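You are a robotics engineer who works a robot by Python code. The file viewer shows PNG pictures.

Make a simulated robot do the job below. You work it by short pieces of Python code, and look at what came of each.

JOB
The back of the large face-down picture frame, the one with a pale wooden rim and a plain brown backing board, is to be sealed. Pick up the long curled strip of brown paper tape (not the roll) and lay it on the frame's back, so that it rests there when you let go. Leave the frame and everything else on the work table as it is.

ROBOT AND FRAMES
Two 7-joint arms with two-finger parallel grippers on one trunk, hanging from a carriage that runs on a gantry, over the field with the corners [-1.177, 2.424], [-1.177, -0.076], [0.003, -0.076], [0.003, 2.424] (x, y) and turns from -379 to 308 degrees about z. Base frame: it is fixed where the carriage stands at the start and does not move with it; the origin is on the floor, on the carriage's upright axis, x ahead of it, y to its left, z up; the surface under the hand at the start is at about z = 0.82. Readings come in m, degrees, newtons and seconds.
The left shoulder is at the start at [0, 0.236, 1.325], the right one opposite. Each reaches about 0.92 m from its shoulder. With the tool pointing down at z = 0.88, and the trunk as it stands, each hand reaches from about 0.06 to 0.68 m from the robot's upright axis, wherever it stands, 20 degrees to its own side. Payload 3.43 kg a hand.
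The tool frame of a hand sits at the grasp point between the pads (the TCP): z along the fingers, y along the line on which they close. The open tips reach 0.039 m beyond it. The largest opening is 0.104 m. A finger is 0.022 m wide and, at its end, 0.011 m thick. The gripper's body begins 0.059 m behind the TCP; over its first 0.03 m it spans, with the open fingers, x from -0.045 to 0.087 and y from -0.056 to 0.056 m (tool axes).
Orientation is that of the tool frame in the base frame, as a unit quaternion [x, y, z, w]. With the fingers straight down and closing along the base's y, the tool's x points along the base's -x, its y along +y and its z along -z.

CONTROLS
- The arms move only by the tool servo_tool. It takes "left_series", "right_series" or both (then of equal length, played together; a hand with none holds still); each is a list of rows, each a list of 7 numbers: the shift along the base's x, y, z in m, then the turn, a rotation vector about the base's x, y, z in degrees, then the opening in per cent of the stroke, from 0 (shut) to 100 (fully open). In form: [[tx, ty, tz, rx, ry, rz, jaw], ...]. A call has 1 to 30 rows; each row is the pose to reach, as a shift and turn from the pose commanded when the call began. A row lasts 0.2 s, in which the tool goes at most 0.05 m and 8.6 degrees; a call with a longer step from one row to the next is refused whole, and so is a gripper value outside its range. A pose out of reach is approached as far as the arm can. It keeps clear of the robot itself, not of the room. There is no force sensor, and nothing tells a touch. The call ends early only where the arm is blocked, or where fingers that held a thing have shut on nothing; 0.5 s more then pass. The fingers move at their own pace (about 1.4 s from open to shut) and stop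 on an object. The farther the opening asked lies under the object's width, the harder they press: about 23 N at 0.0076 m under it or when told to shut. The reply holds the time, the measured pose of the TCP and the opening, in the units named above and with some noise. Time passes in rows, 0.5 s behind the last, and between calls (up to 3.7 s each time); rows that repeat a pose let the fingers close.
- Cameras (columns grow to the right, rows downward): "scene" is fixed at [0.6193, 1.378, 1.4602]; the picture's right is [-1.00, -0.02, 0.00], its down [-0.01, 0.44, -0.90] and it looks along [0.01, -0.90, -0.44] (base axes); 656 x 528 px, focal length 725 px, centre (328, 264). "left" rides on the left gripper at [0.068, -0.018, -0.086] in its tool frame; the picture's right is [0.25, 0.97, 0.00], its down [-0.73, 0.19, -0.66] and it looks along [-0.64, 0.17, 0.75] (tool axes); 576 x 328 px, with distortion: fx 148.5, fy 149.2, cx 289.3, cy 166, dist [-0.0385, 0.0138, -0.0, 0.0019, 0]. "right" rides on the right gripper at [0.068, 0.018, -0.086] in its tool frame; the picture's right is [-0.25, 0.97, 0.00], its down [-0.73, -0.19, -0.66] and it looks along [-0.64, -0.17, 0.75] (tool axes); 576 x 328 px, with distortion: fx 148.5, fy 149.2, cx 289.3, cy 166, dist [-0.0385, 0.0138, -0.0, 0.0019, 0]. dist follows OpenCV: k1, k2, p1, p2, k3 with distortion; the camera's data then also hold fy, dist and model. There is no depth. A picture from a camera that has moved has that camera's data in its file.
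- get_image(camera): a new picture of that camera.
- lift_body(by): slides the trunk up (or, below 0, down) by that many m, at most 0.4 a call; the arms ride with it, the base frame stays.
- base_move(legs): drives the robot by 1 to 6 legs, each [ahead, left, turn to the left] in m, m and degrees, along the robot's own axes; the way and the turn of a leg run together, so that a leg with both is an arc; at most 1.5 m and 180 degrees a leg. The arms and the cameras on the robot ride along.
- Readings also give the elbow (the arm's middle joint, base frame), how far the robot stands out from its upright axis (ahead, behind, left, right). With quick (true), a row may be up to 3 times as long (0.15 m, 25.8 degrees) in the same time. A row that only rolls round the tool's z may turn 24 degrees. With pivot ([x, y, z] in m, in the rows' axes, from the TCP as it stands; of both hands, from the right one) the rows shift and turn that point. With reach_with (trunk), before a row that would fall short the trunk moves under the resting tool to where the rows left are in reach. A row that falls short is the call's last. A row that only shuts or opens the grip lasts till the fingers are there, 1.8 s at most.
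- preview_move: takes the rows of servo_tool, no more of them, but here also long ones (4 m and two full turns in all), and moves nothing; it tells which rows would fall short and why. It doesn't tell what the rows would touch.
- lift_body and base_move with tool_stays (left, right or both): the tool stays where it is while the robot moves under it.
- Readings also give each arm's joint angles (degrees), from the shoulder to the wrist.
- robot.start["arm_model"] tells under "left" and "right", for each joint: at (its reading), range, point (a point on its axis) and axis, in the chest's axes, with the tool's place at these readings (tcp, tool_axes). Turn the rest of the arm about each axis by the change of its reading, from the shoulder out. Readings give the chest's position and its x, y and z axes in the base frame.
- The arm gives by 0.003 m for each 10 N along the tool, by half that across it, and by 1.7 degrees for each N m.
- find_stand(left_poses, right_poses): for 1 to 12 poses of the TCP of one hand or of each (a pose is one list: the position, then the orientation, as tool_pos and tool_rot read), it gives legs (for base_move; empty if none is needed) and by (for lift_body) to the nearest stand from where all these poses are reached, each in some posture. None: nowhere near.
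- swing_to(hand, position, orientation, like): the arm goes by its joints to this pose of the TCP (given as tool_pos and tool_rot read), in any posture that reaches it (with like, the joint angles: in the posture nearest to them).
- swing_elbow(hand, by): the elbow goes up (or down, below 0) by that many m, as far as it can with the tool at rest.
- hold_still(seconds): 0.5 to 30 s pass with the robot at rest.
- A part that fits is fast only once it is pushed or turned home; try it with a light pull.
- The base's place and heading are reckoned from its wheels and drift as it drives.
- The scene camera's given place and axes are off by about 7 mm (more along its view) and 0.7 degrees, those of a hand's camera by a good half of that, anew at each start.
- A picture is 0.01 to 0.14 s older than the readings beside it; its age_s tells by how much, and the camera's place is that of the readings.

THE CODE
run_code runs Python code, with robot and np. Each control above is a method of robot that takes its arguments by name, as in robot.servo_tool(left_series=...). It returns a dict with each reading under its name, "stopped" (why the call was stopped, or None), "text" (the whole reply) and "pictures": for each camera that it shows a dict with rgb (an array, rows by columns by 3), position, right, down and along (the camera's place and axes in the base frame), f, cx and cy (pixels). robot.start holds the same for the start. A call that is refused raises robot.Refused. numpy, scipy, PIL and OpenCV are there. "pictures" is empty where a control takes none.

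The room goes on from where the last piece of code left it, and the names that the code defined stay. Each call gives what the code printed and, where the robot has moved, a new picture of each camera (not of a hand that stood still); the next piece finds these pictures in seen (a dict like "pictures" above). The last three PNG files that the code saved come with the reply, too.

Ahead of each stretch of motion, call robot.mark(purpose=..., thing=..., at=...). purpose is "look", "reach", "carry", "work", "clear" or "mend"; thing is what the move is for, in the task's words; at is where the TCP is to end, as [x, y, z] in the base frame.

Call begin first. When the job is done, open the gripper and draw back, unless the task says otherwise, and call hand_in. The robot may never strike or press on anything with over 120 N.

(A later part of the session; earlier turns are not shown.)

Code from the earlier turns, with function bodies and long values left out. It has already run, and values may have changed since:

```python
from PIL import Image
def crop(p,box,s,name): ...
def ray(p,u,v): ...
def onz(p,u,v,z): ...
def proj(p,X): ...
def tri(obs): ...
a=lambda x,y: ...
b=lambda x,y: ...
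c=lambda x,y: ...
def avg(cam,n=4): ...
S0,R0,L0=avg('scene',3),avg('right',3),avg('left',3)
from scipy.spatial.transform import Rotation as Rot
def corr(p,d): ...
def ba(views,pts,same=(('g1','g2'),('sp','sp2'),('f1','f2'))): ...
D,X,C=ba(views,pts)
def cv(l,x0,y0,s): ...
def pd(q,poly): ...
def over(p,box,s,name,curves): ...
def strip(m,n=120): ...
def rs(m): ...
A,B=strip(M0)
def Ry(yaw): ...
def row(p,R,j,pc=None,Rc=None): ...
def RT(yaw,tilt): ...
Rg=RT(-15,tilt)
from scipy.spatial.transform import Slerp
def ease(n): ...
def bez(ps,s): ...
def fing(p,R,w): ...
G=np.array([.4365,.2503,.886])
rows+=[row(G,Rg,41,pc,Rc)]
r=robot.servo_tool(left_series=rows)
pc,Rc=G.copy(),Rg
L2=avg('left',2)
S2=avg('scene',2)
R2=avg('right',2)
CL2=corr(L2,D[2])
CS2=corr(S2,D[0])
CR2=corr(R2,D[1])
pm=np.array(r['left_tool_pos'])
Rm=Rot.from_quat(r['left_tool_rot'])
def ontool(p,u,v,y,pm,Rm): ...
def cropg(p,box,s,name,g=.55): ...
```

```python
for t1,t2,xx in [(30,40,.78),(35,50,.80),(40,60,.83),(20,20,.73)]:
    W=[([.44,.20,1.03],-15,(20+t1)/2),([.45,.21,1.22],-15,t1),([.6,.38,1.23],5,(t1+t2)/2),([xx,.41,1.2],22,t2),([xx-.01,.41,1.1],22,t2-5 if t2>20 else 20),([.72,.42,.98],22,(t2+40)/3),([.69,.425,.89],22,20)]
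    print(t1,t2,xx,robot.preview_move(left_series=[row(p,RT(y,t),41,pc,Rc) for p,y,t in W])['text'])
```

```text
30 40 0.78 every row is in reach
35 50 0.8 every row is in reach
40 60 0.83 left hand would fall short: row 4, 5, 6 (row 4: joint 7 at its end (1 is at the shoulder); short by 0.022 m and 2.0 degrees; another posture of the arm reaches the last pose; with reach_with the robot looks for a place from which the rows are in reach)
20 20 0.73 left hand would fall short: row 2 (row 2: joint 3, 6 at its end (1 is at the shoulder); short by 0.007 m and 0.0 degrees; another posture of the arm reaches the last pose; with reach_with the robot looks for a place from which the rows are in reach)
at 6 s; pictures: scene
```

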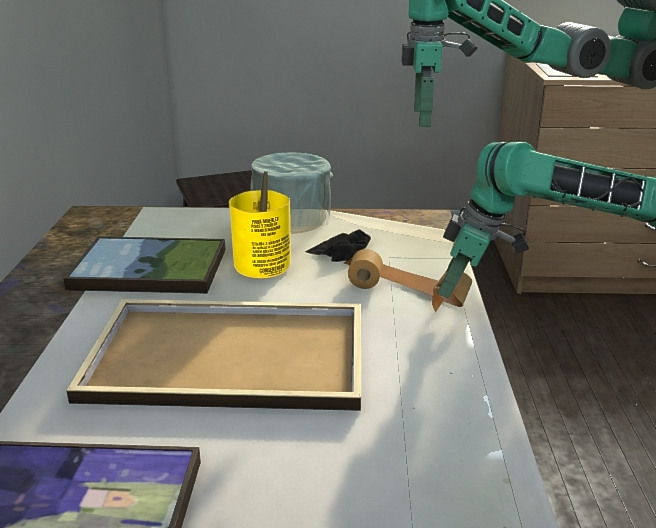

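```python
def go(ps,Rs,n,j0=41,j1=None,preview=False):
    global pc,Rc,r
    j1=j0 if j1 is None else j1
    sl=Slerp(np.linspace(0,1,len(Rs)+1),Rot.concatenate([Rc]+Rs))
    rows=[row(bez([pc]+ps,s),sl(s),j0+(j1-j0)*s,pc,Rc) for s in ease(n)]
    if preview: print(robot.preview_move(left_series=rows)['text']); return
    r=robot.servo_tool(left_series=rows)
    print('stopped',r['stopped']); print('\n'.join(l for l in r['text'].split('\n') if not l.startswith(('right','chest','trunk','robot','stands'))))
    pc,Rc=np.array(ps[-1],float),Rs[-1]
robot.mark(purpose='carry',thing='curled strip of brown paper tape',at=[.69,.425,.89])
go([[.425,.225,.95],[.425,.215,1.035]],[RT(-15,26)],10)
L3=avg('left',2);S3=avg('scene',2);R3=avg('right',1)
crop(L3,(180,70,380,230),6,'a.png')
crop(S3,(300,130,520,330),5,'b.png')
crop(R3,(280,0,576,160),4,'c.png')
```

```text
stopped None
t: 7.9
left_tool_pos: [0.425, 0.2168, 1.0352]
left_tool_rot: [0.127, 0.966, -0.03, 0.222]
left_grip_width: 0.0395
left_joint angles: [0.7, -34.2, 54.6, 102.8, 145.2, 121.5, 125.0]
left_elbow: [-0.0012, 0.2365, 1.0531]
left joints allow a turn about the tool's z of: [300.0, -50.0]
at 8 s; pictures: scene, left, a.png, b.png, c.png
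```

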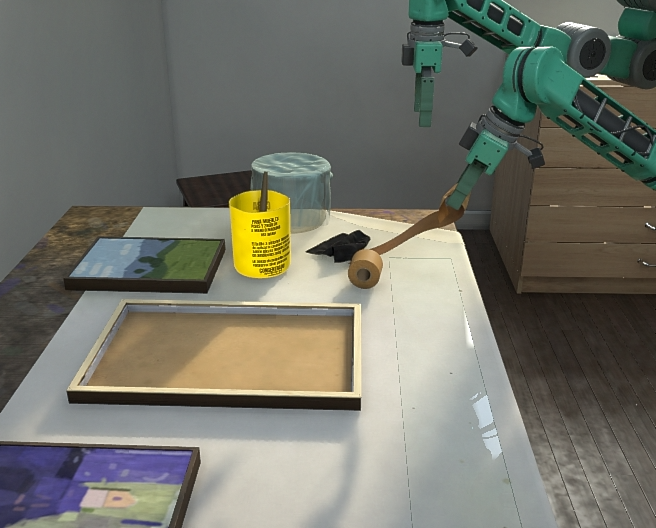

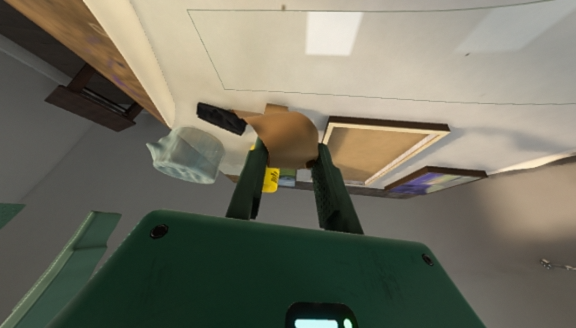

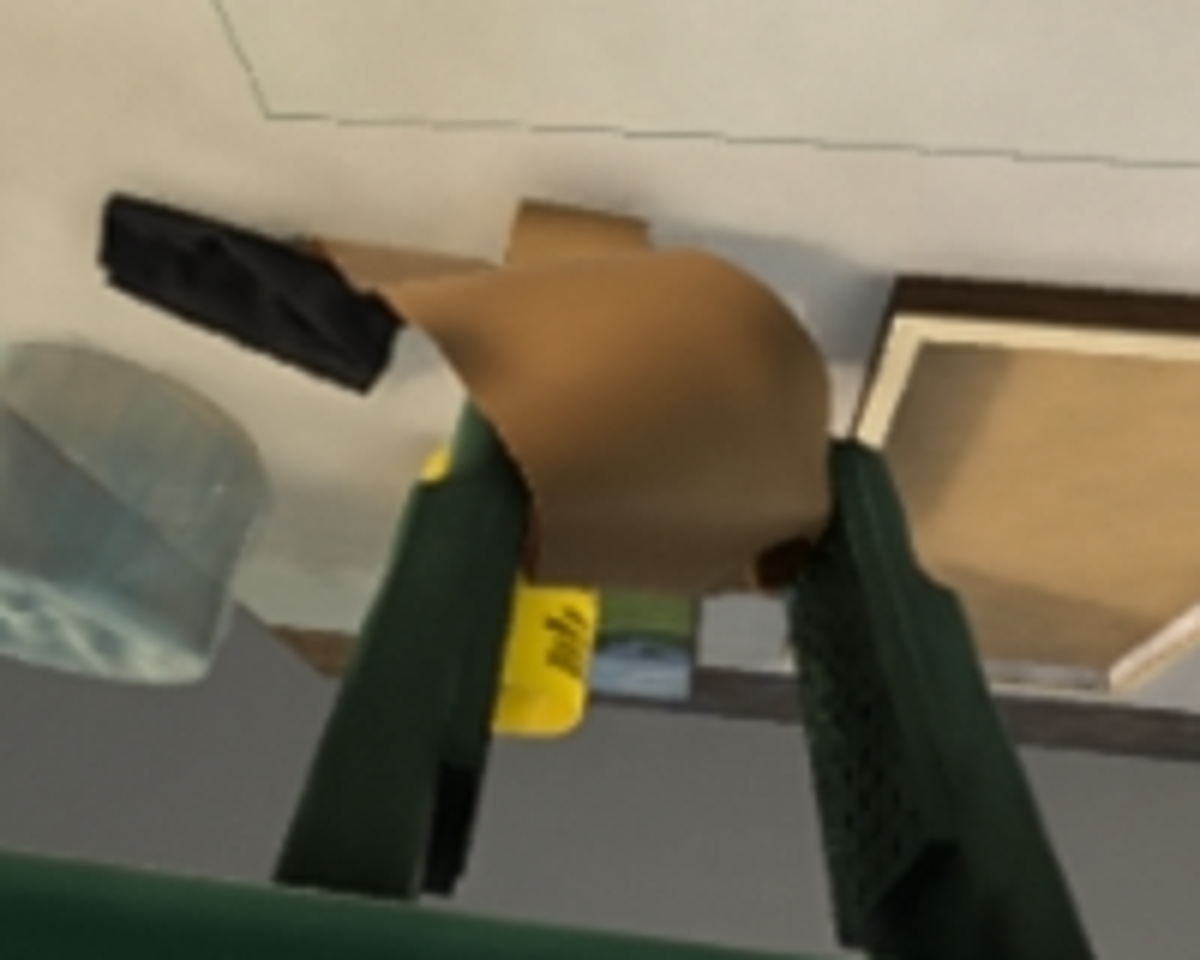

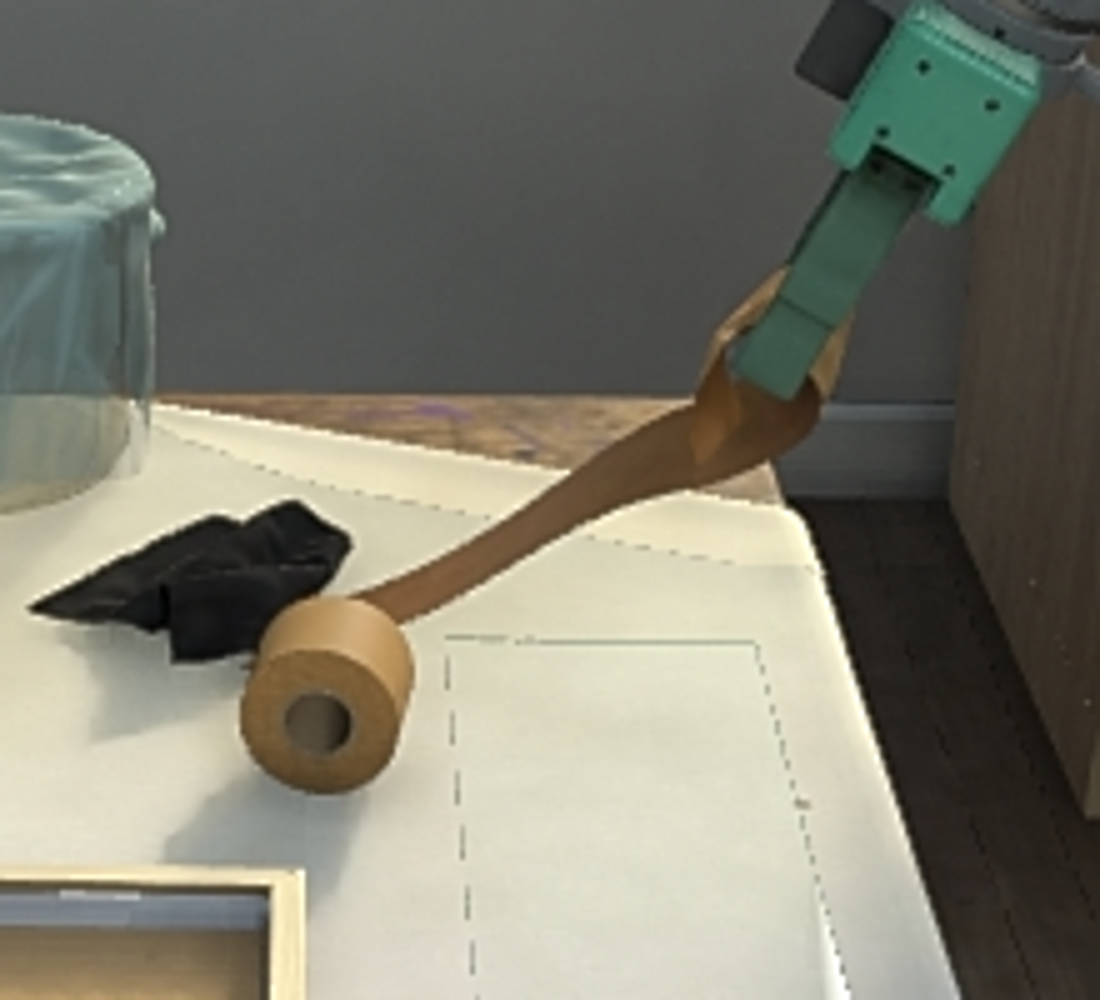

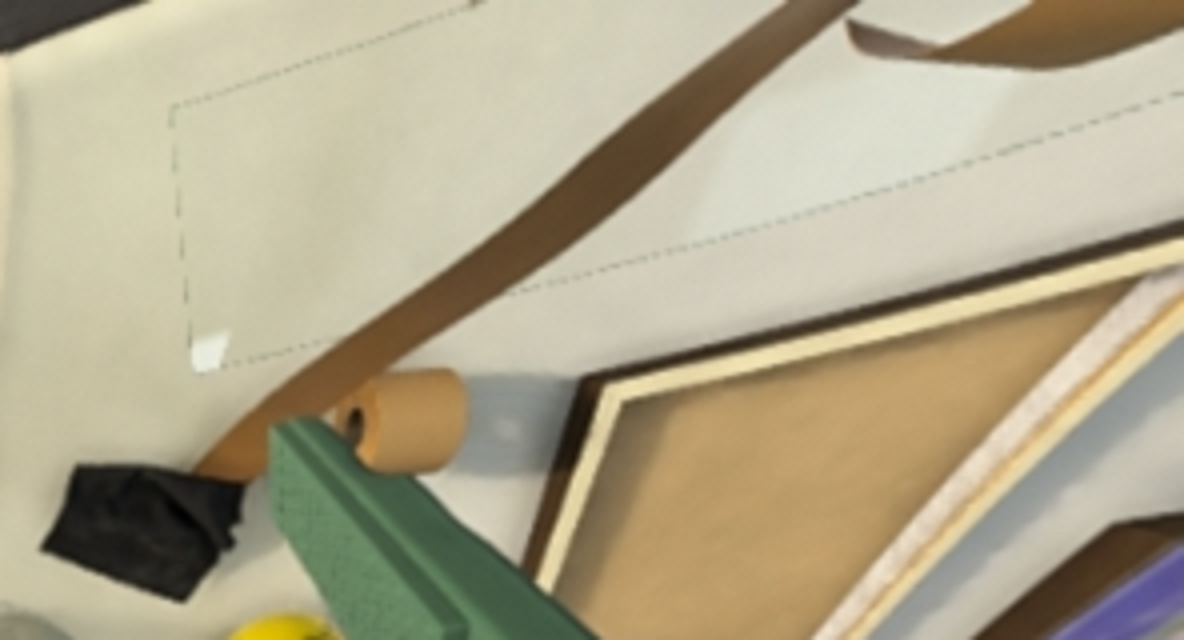

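```python
def side(ps,box,s,name,g=.6,vert=True):
    ims=[np.array(Image.fromarray((255*(p['rgb']/255.)**g).astype(np.uint8)).crop(box).resize(((box[2]-box[0])*s,(box[3]-box[1])*s),Image.BICUBIC)) for p in ps]
    Image.fromarray(np.vstack(ims) if vert else np.hstack(ims)).save(name)
side([S0,S2,S3],(298,224,400,292),6,'a.png')
side([R0,R2,R3],(285,85,360,155),7,'b.png',vert=False)
cropg(L3,(190,95,280,145),13,'c.png')
CL3=corr(L3,D[2])
print(onz(CL3,180+305/6,70+238/6,.82),onz(C['R'],280+192/4,470/4,.82))
```

```text
[0.5958 0.0358 0.82  ] [0.599  0.0403 0.82  ]
at 8 s; pictures: a.png, b.png, c.png
```

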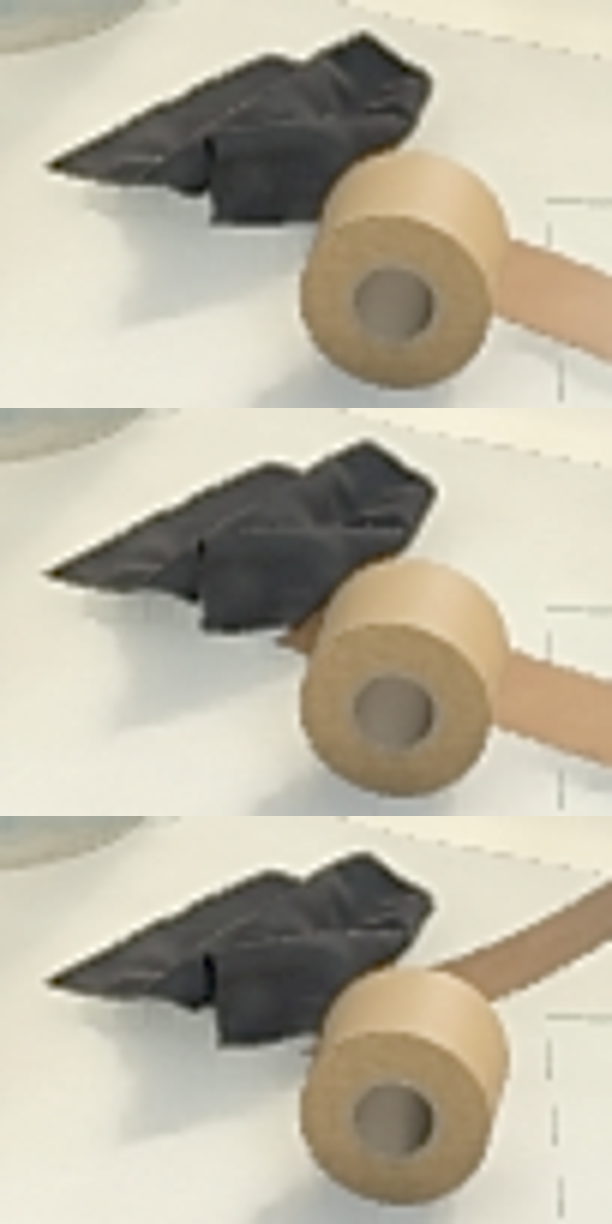

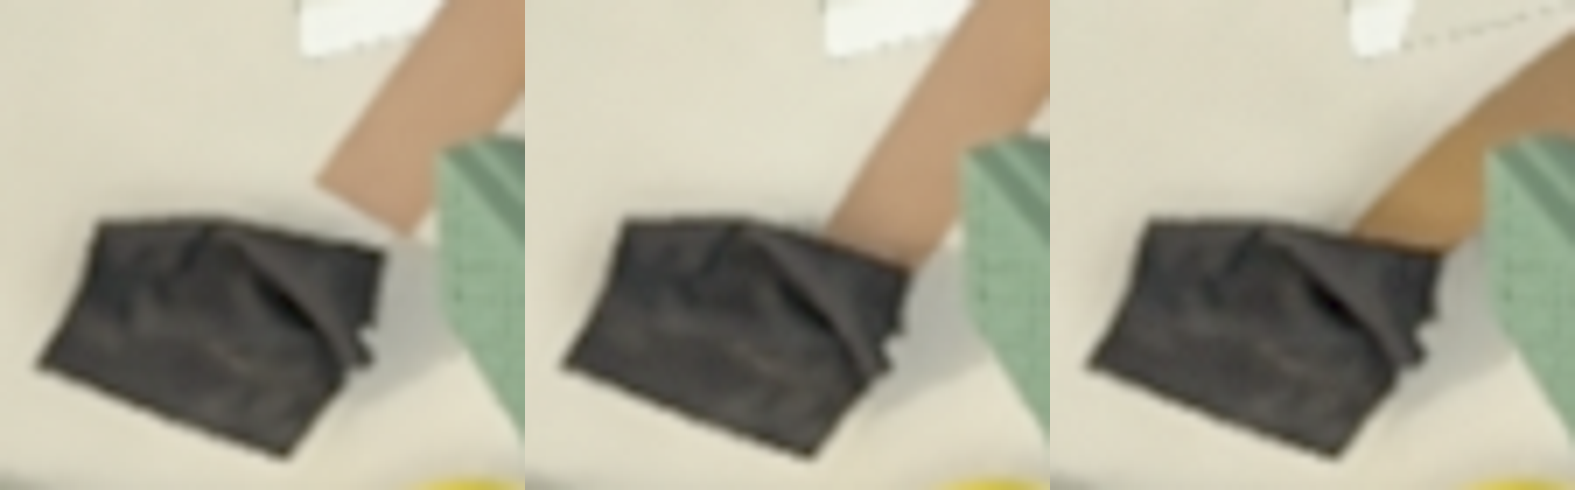

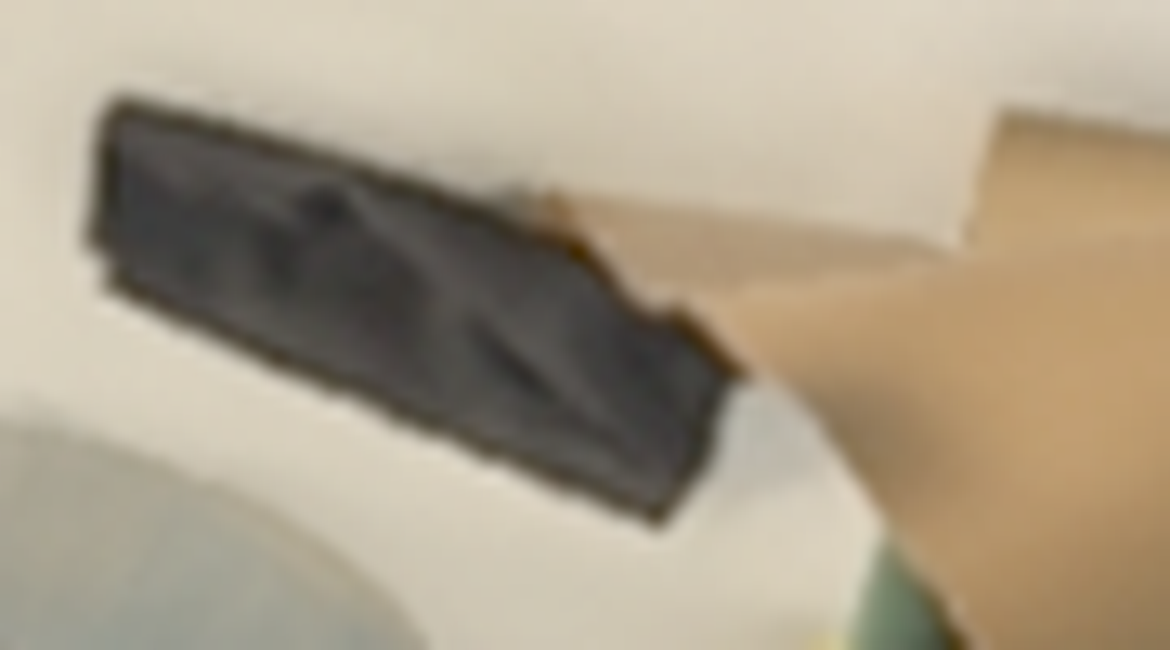

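```python
robot.mark(purpose='carry',thing='curled strip of brown paper tape',at=[.69,.425,.89])
go([[.425,.19,1.115]],[RT(-15,31)],7)
L4=avg('left',2);S4=avg('scene',2);R4=avg('right',1)
crop(L4,(180,50,380,210),5,'a.png')
crop(S4,(300,100,520,300),5,'b.png')
crop(R4,(280,0,576,160),4,'c.png')
```

```text
stopped None
t: 10.0
left_tool_pos: [0.4267, 0.189, 1.1139]
left_tool_rot: [0.126, 0.955, -0.035, 0.267]
left_grip_width: 0.0395
left_joint angles: [-3.2, -33.5, 61.2, 105.6, 140.2, 128.5, 125.2]
left_elbow: [0.0197, 0.2333, 1.0687]
left joints allow a turn about the tool's z of: [300.0, -50.0]
at 11 s; pictures: scene, left, a.png, b.png, c.png
```

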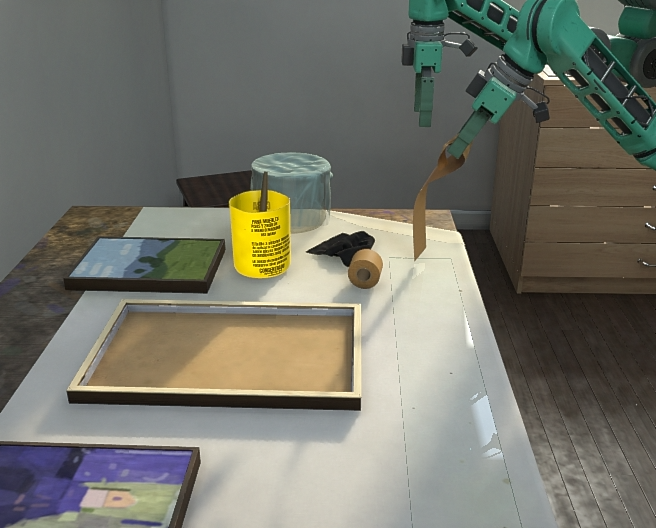

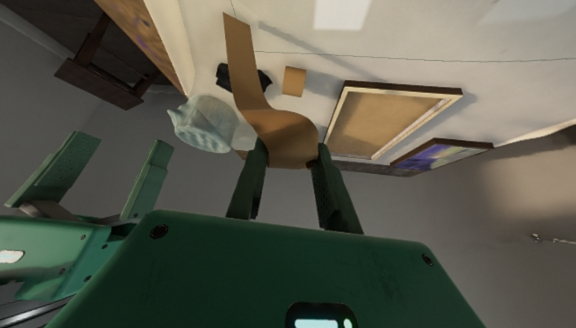

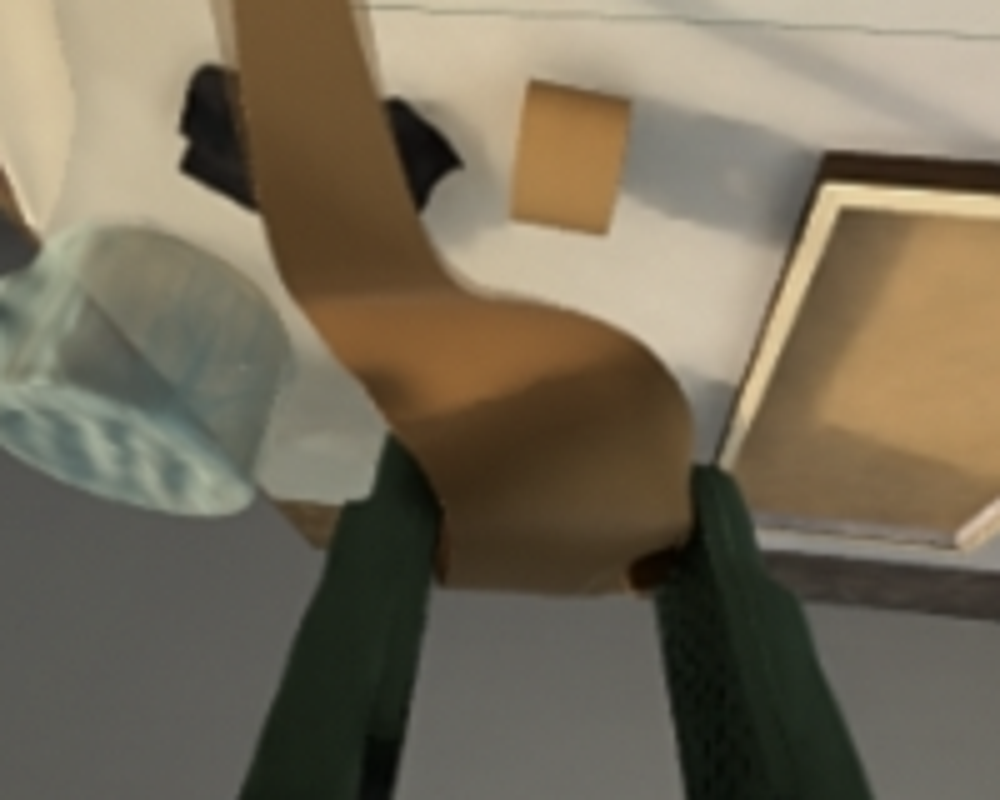

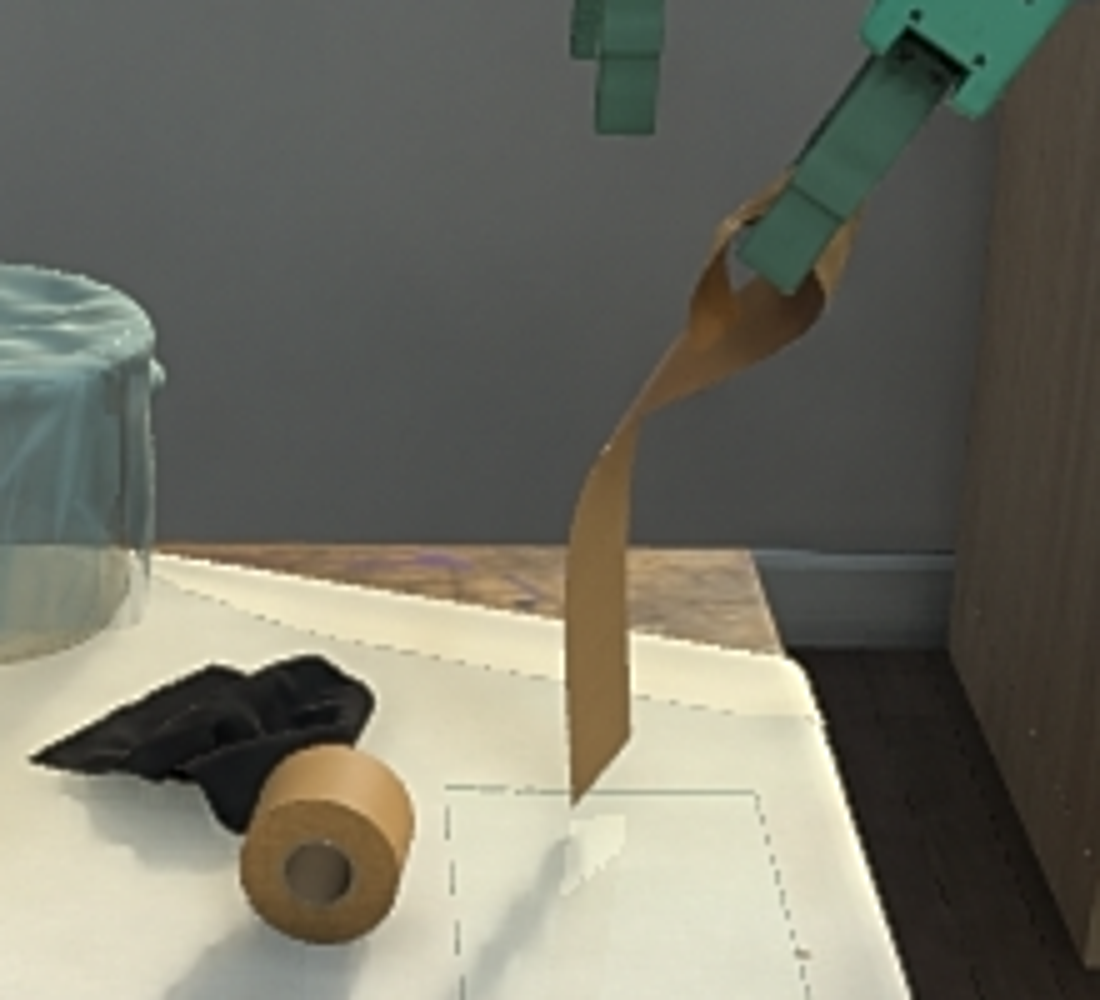

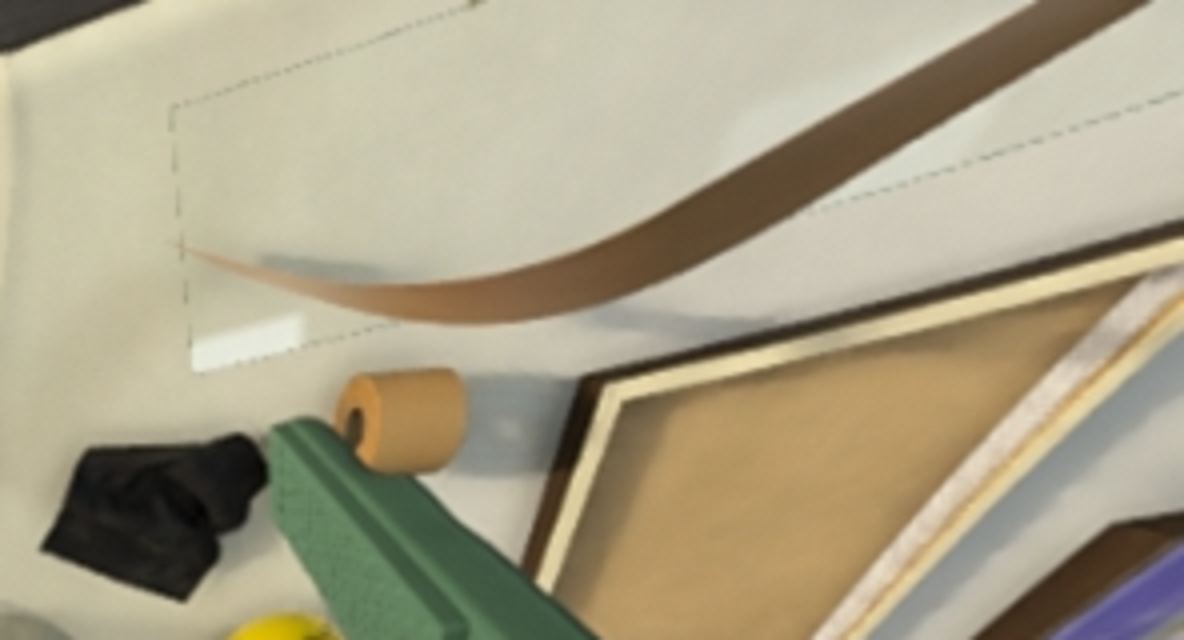

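```python
L5=avg('left',1);S5=avg('scene',1);R5=avg('right',1)
crop(L5,(180,0,380,190),5,'a.png')
crop(S5,(300,100,520,300),5,'b.png')
crop(R5,(280,0,576,160),4,'c.png')
```

```text
at 11 s; pictures: a.png, b.png, c.png
```

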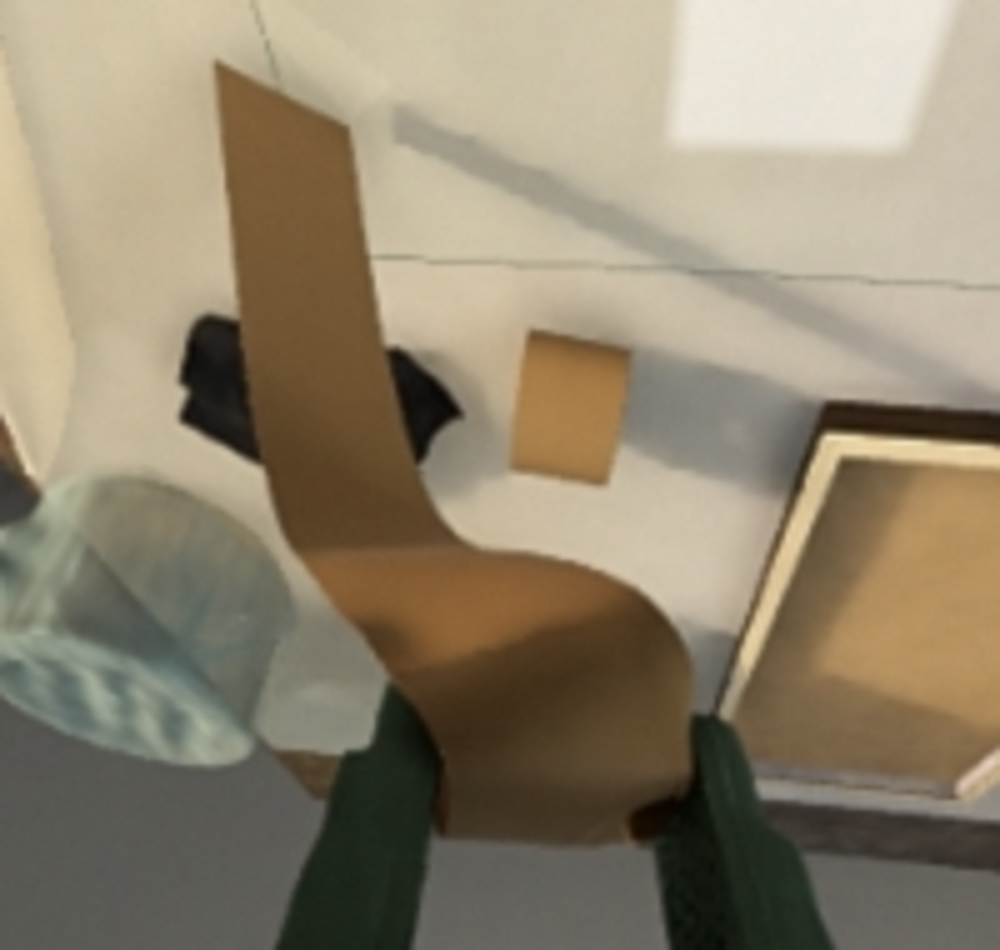

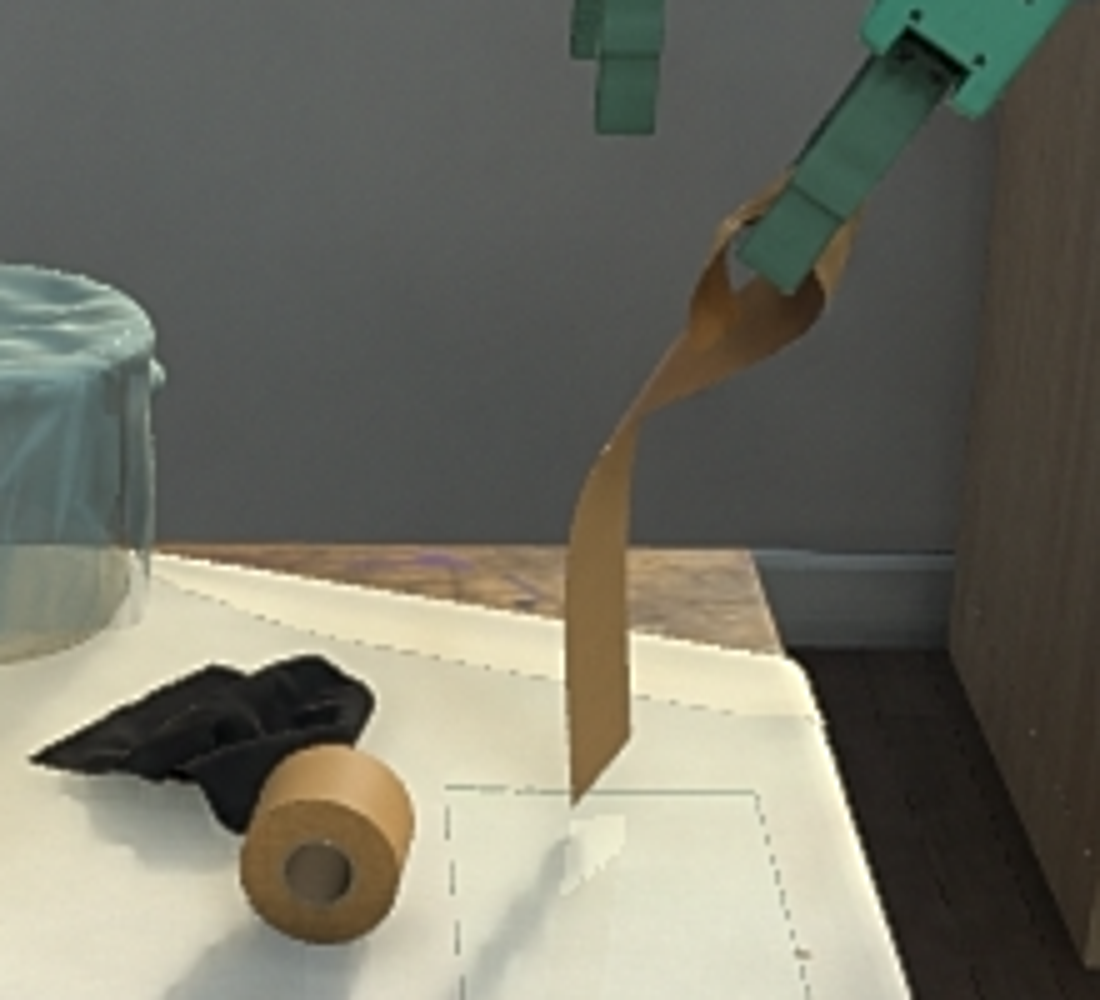

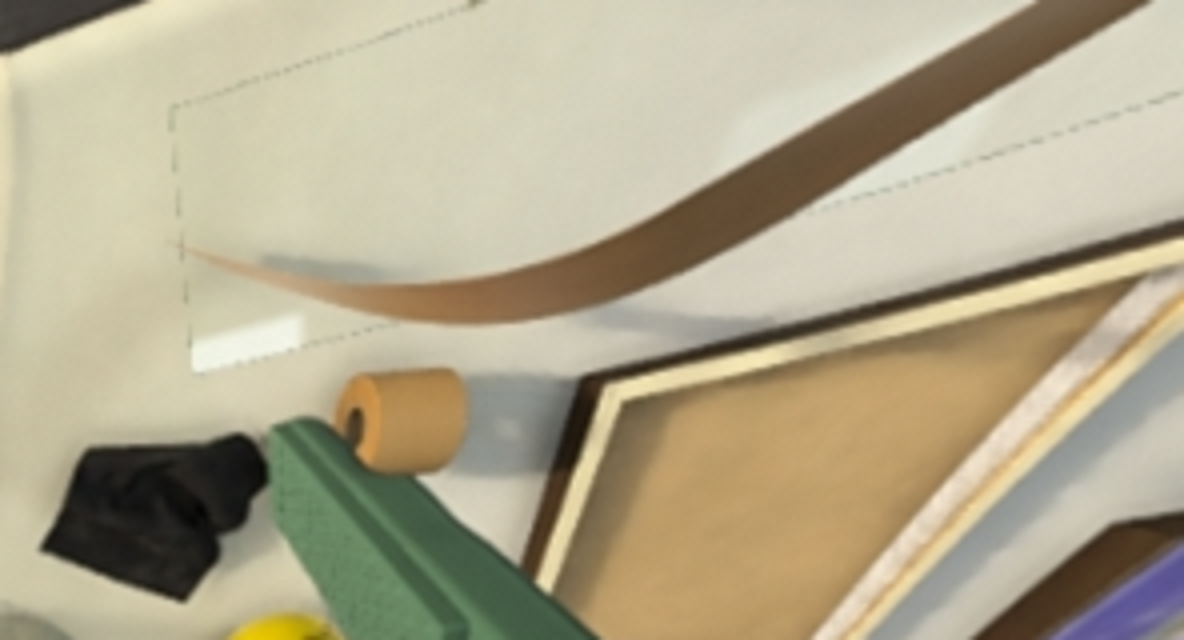

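```python
CL5=corr(L5,D[2])
eA=tri([(CL5,180+216/5,60/5),(C['S'],300+632/5,100+738/5),(C['R'],280+168/4,241/4)]);eB=tri([(CL5,180+350/5,128/5),(C['S'],300+573/5,100+808/5)])
print(eA,eB, (eA[0]+eB[0])/2-pc)
for yaw,t2,xx,yy in [(22,45,.79,.46),(27,42,.78,.45),(30,38,.77,.44),(22,50,.80,.46),(18,50,.80,.47)]:
    W=[([.5,.36,1.18],0,36),([xx,yy,1.16],yaw,t2),([xx,yy,1.10],yaw,t2),([xx-.04,yy,1.02],yaw,t2-10),([.71,yy,.95],yaw,25),([.68,yy,.885],yaw,20)]
    print(yaw,t2,xx,yy,robot.preview_move(left_series=[row(p,RT(y,t),41,pc,Rc) for p,y,t in W])['text'])
```

```text
(array([0.4622, 0.0365, 0.8389]), [np.float64(0.0013959235824739014), np.float64(0.000884460109838344), np.float64(0.000881602249428303)]) (array([0.4886, 0.0722, 0.8238]), [np.float64(0.0007798096364840151), np.float64(0.0007798096364840859)]) [ 0.0504 -0.1356 -0.2837]
22 45 0.79 0.46 every row is in reach
27 42 0.78 0.45 left hand would fall short: row 3 (row 3: joint 7 at its end (1 is at the shoulder); short by 0.005 m and 0.0 degrees; another posture of the arm reaches the last pose; with reach_with the robot looks for a place from which the rows are in reach)
30 38 0.77 0.44 left hand would fall short: row 3 (row 3: joint 7 at its end (1 is at the shoulder); short by 0.018 m and 0.0 degrees; another posture of the arm reaches the last pose; with reach_with the robot looks for a place from which the rows are in reach)
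22 50 0.8 0.46 every row is in reach
18 50 0.8 0.47 every row is in reach
at 11 s; pictures: scene
```

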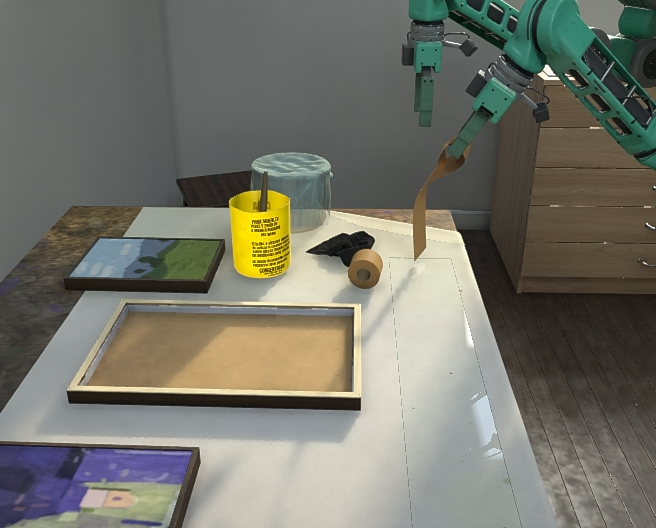

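```python
path=[[.42,.26,1.22],[.46,.47,1.23],[.79,.455,1.145]]
sl=Slerp([0,1],Rot.concatenate([Rc,RT(22,43)]))
rows=[row(bez([pc]+path,s),sl(s),41,pc,Rc) for s in ease(24)]
print(np.linalg.norm(np.diff(np.array([[0]*7]+rows)[:,:3],axis=0),axis=1).max())
t=robot.preview_move(left_series=rows)['text'];print(t)
if 'every row' in t:
    robot.mark(purpose='carry',thing='curled strip of brown paper tape',at=[.69,.45,.89])
    go(path,[RT(22,43)],24)
    L6=avg('left',1);S6=avg('scene',1)
    crop(L6,(130,0,430,200),4,'a.png')
    crop(S6,(50,100,380,430),3,'b.png')
```

```text
0.03621527573455056
every row is in reach
stopped None
t: 16.0
left_tool_pos: [0.791, 0.4539, 1.1449]
left_tool_rot: [-0.179, 0.913, 0.073, 0.36]
left_grip_width: 0.0395
left_joint angles: [13.9, 58.1, 16.4, 31.2, 152.7, 74.5, 168.0]
left_elbow: [0.2947, 0.3094, 1.2347]
left joints allow a turn about the tool's z of: [340.0, 0.0]
at 17 s; pictures: scene, left, a.png, b.png
```

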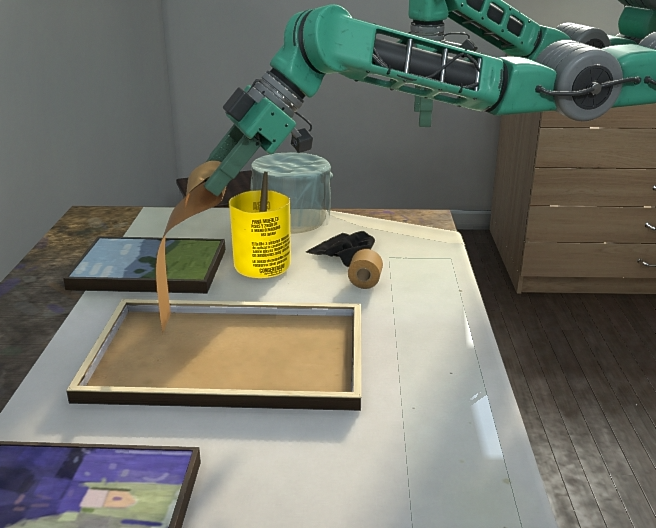

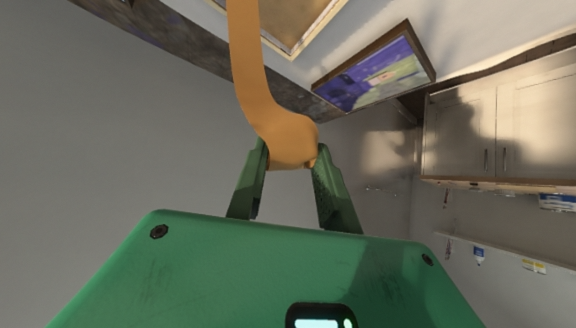

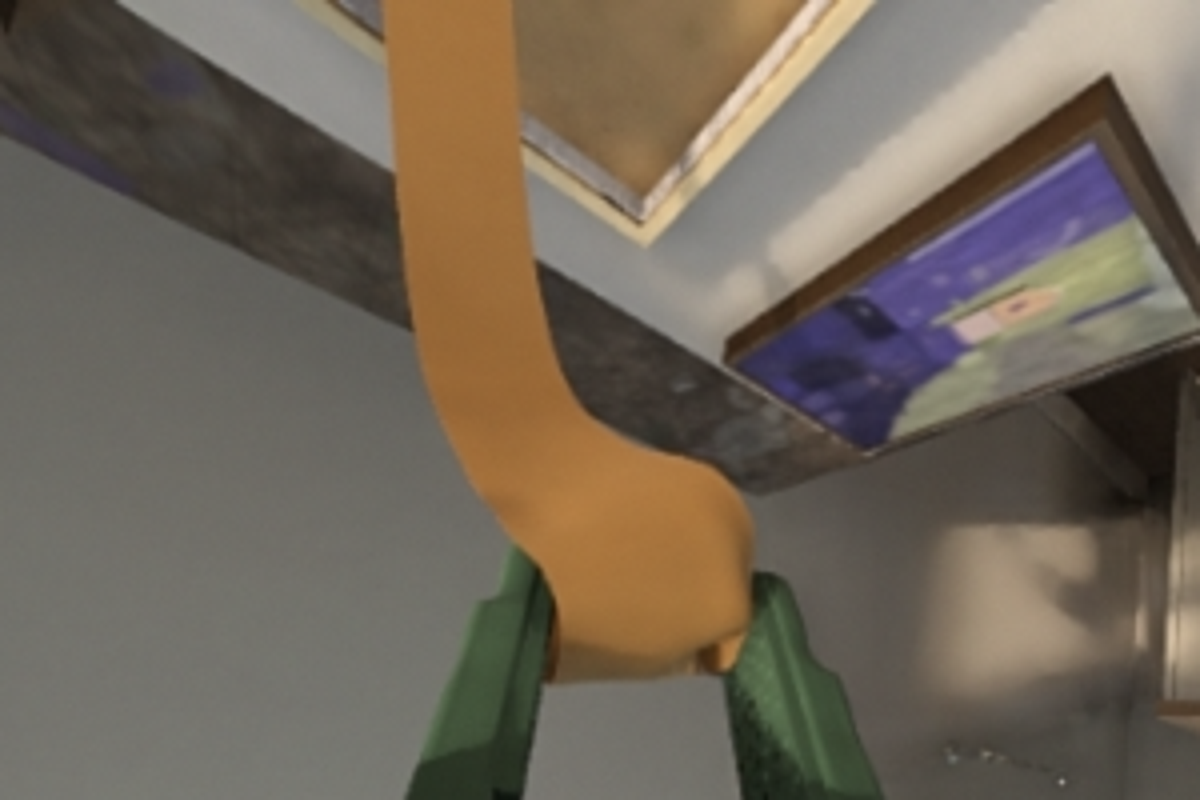

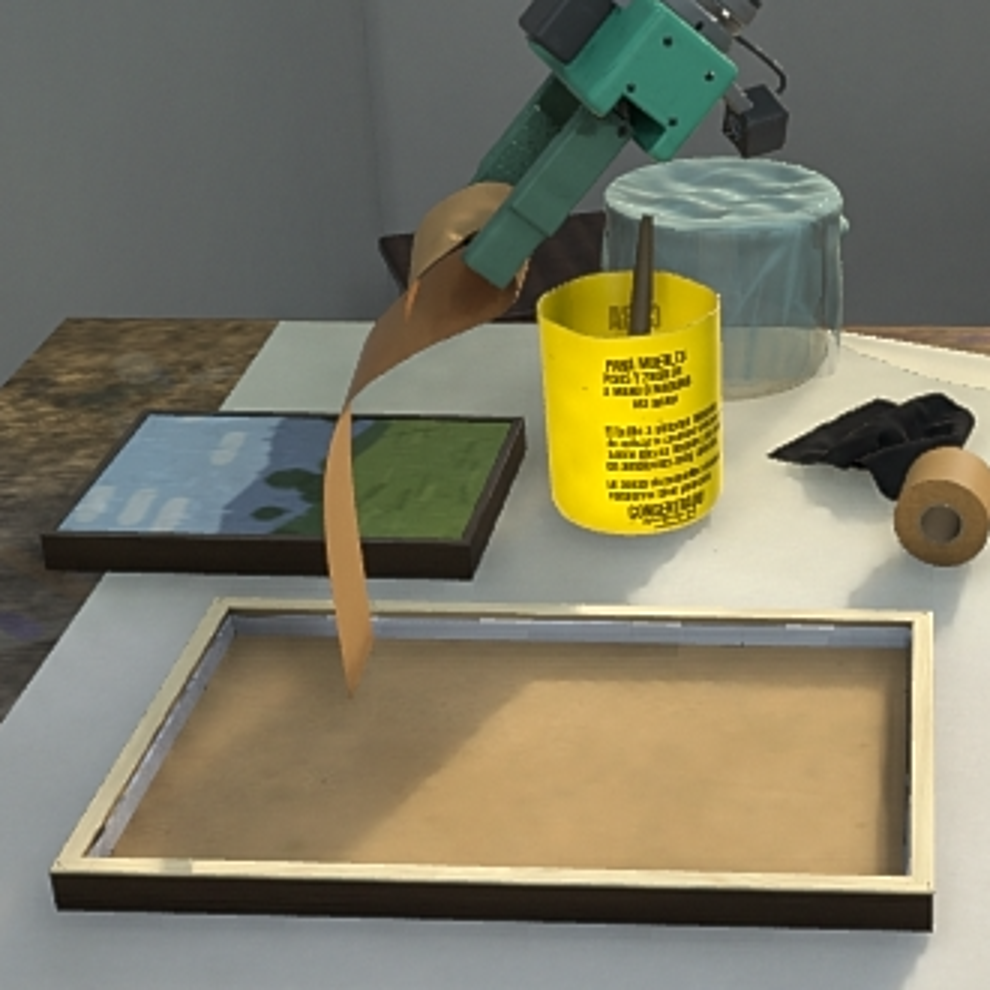

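```python
for z in (.85,.86,.87,.88): print(z,onz(C['S'],50+352/3,100+700/3,z),onz(C['S'],50+374/3,100+642/3,z+.014))
from scipy.interpolate import PchipInterpolator
def plan(W,n,j=41):
    W=np.array(W,float); d=np.r_[0,np.cumsum(np.linalg.norm(np.diff(W[:,:3],axis=0),axis=1))]
    f=PchipInterpolator(d/d[-1],W)
    return [row(w[:3],RT(w[3],w[4]),j,pc,Rc) for w in f(ease(n))]
for xx,yaw,tl in [(.80,20,43),(.81,19,45),(.82,18,47),(.815,20,45)]:
    W=[[*pc,22,43],[xx,.455,1.105,yaw,tl],[xx-.025,.455,1.07,yaw+1,tl-6],[.74,.455,1.01,21,29],[.705,.455,.95,22,22],[.69,.455,.89,22,20]]
    print(xx,yaw,robot.preview_move(left_series=plan(W,20))['text'])
```

```text
0.85 [0.9062 0.4006 0.85  ] [0.9015 0.3634 0.864 ]
0.86 [0.9015 0.4166 0.86  ] [0.8967 0.3804 0.874 ]
0.87 [0.8968 0.4326 0.87  ] [0.892  0.3975 0.884 ]
0.88 [0.8921 0.4487 0.88  ] [0.8872 0.4145 0.894 ]
0.8 20 every row is in reach
0.81 19 every row is in reach
0.82 18 every row is in reach
0.815 20 every row is in reach
at 18 s; pictures: scene
```

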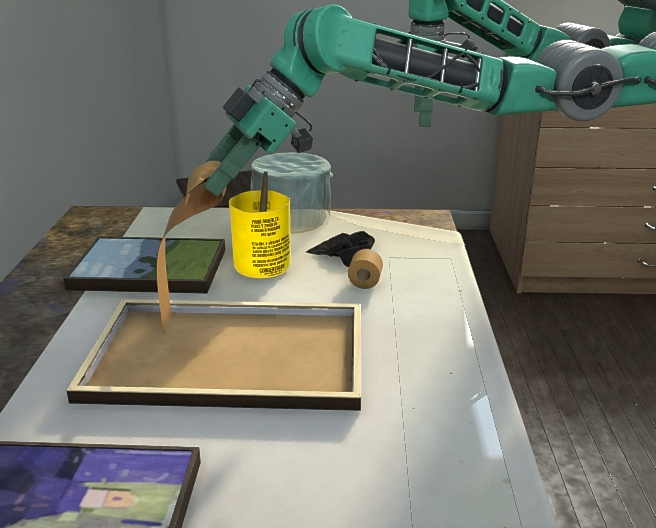

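```python
def run(W,n,j=41):
    global pc,Rc,r
    rows=plan(W,n,j)
    t=robot.preview_move(left_series=rows)['text']
    if 'every row' not in t: print(t); return False
    r=robot.servo_tool(left_series=rows)
    print('stopped',r['stopped']); print('\n'.join(l for l in r['text'].split('\n') if not l.startswith(('right','chest','trunk','robot','stands'))))
    pc,Rc=np.array(W[-1][:3],float),RT(*W[-1][3:]); return True
robot.mark(purpose='carry',thing='curled strip of brown paper tape',at=[.69,.45,.89])
if run([[*pc,22,43],[.817,.455,1.125,20,45],[.812,.455,1.10,20,44],[.775,.455,1.068,21,38],[.735,.455,1.025,21,32],[.708,.455,.975,22,26]],15):
    L7=avg('left',1);S7=avg('scene',1)
    crop(L7,(130,0,430,200),4,'a.png')
    crop(S7,(50,190,380,430),4,'b.png')
```

```text
stopped None
t: 21.3
left_tool_pos: [0.7093, 0.4532, 0.9748]
left_tool_rot: [-0.183, 0.957, 0.046, 0.221]
left_grip_width: 0.0395
left_joint angles: [16.3, 43.0, 17.7, 35.6, 153.1, 83.4, 161.7]
left_elbow: [0.2567, 0.3111, 1.1642]
left joints allow a turn about the tool's z of: [340.0, -10.0]
at 22 s; pictures: scene, left, a.png, b.png
```

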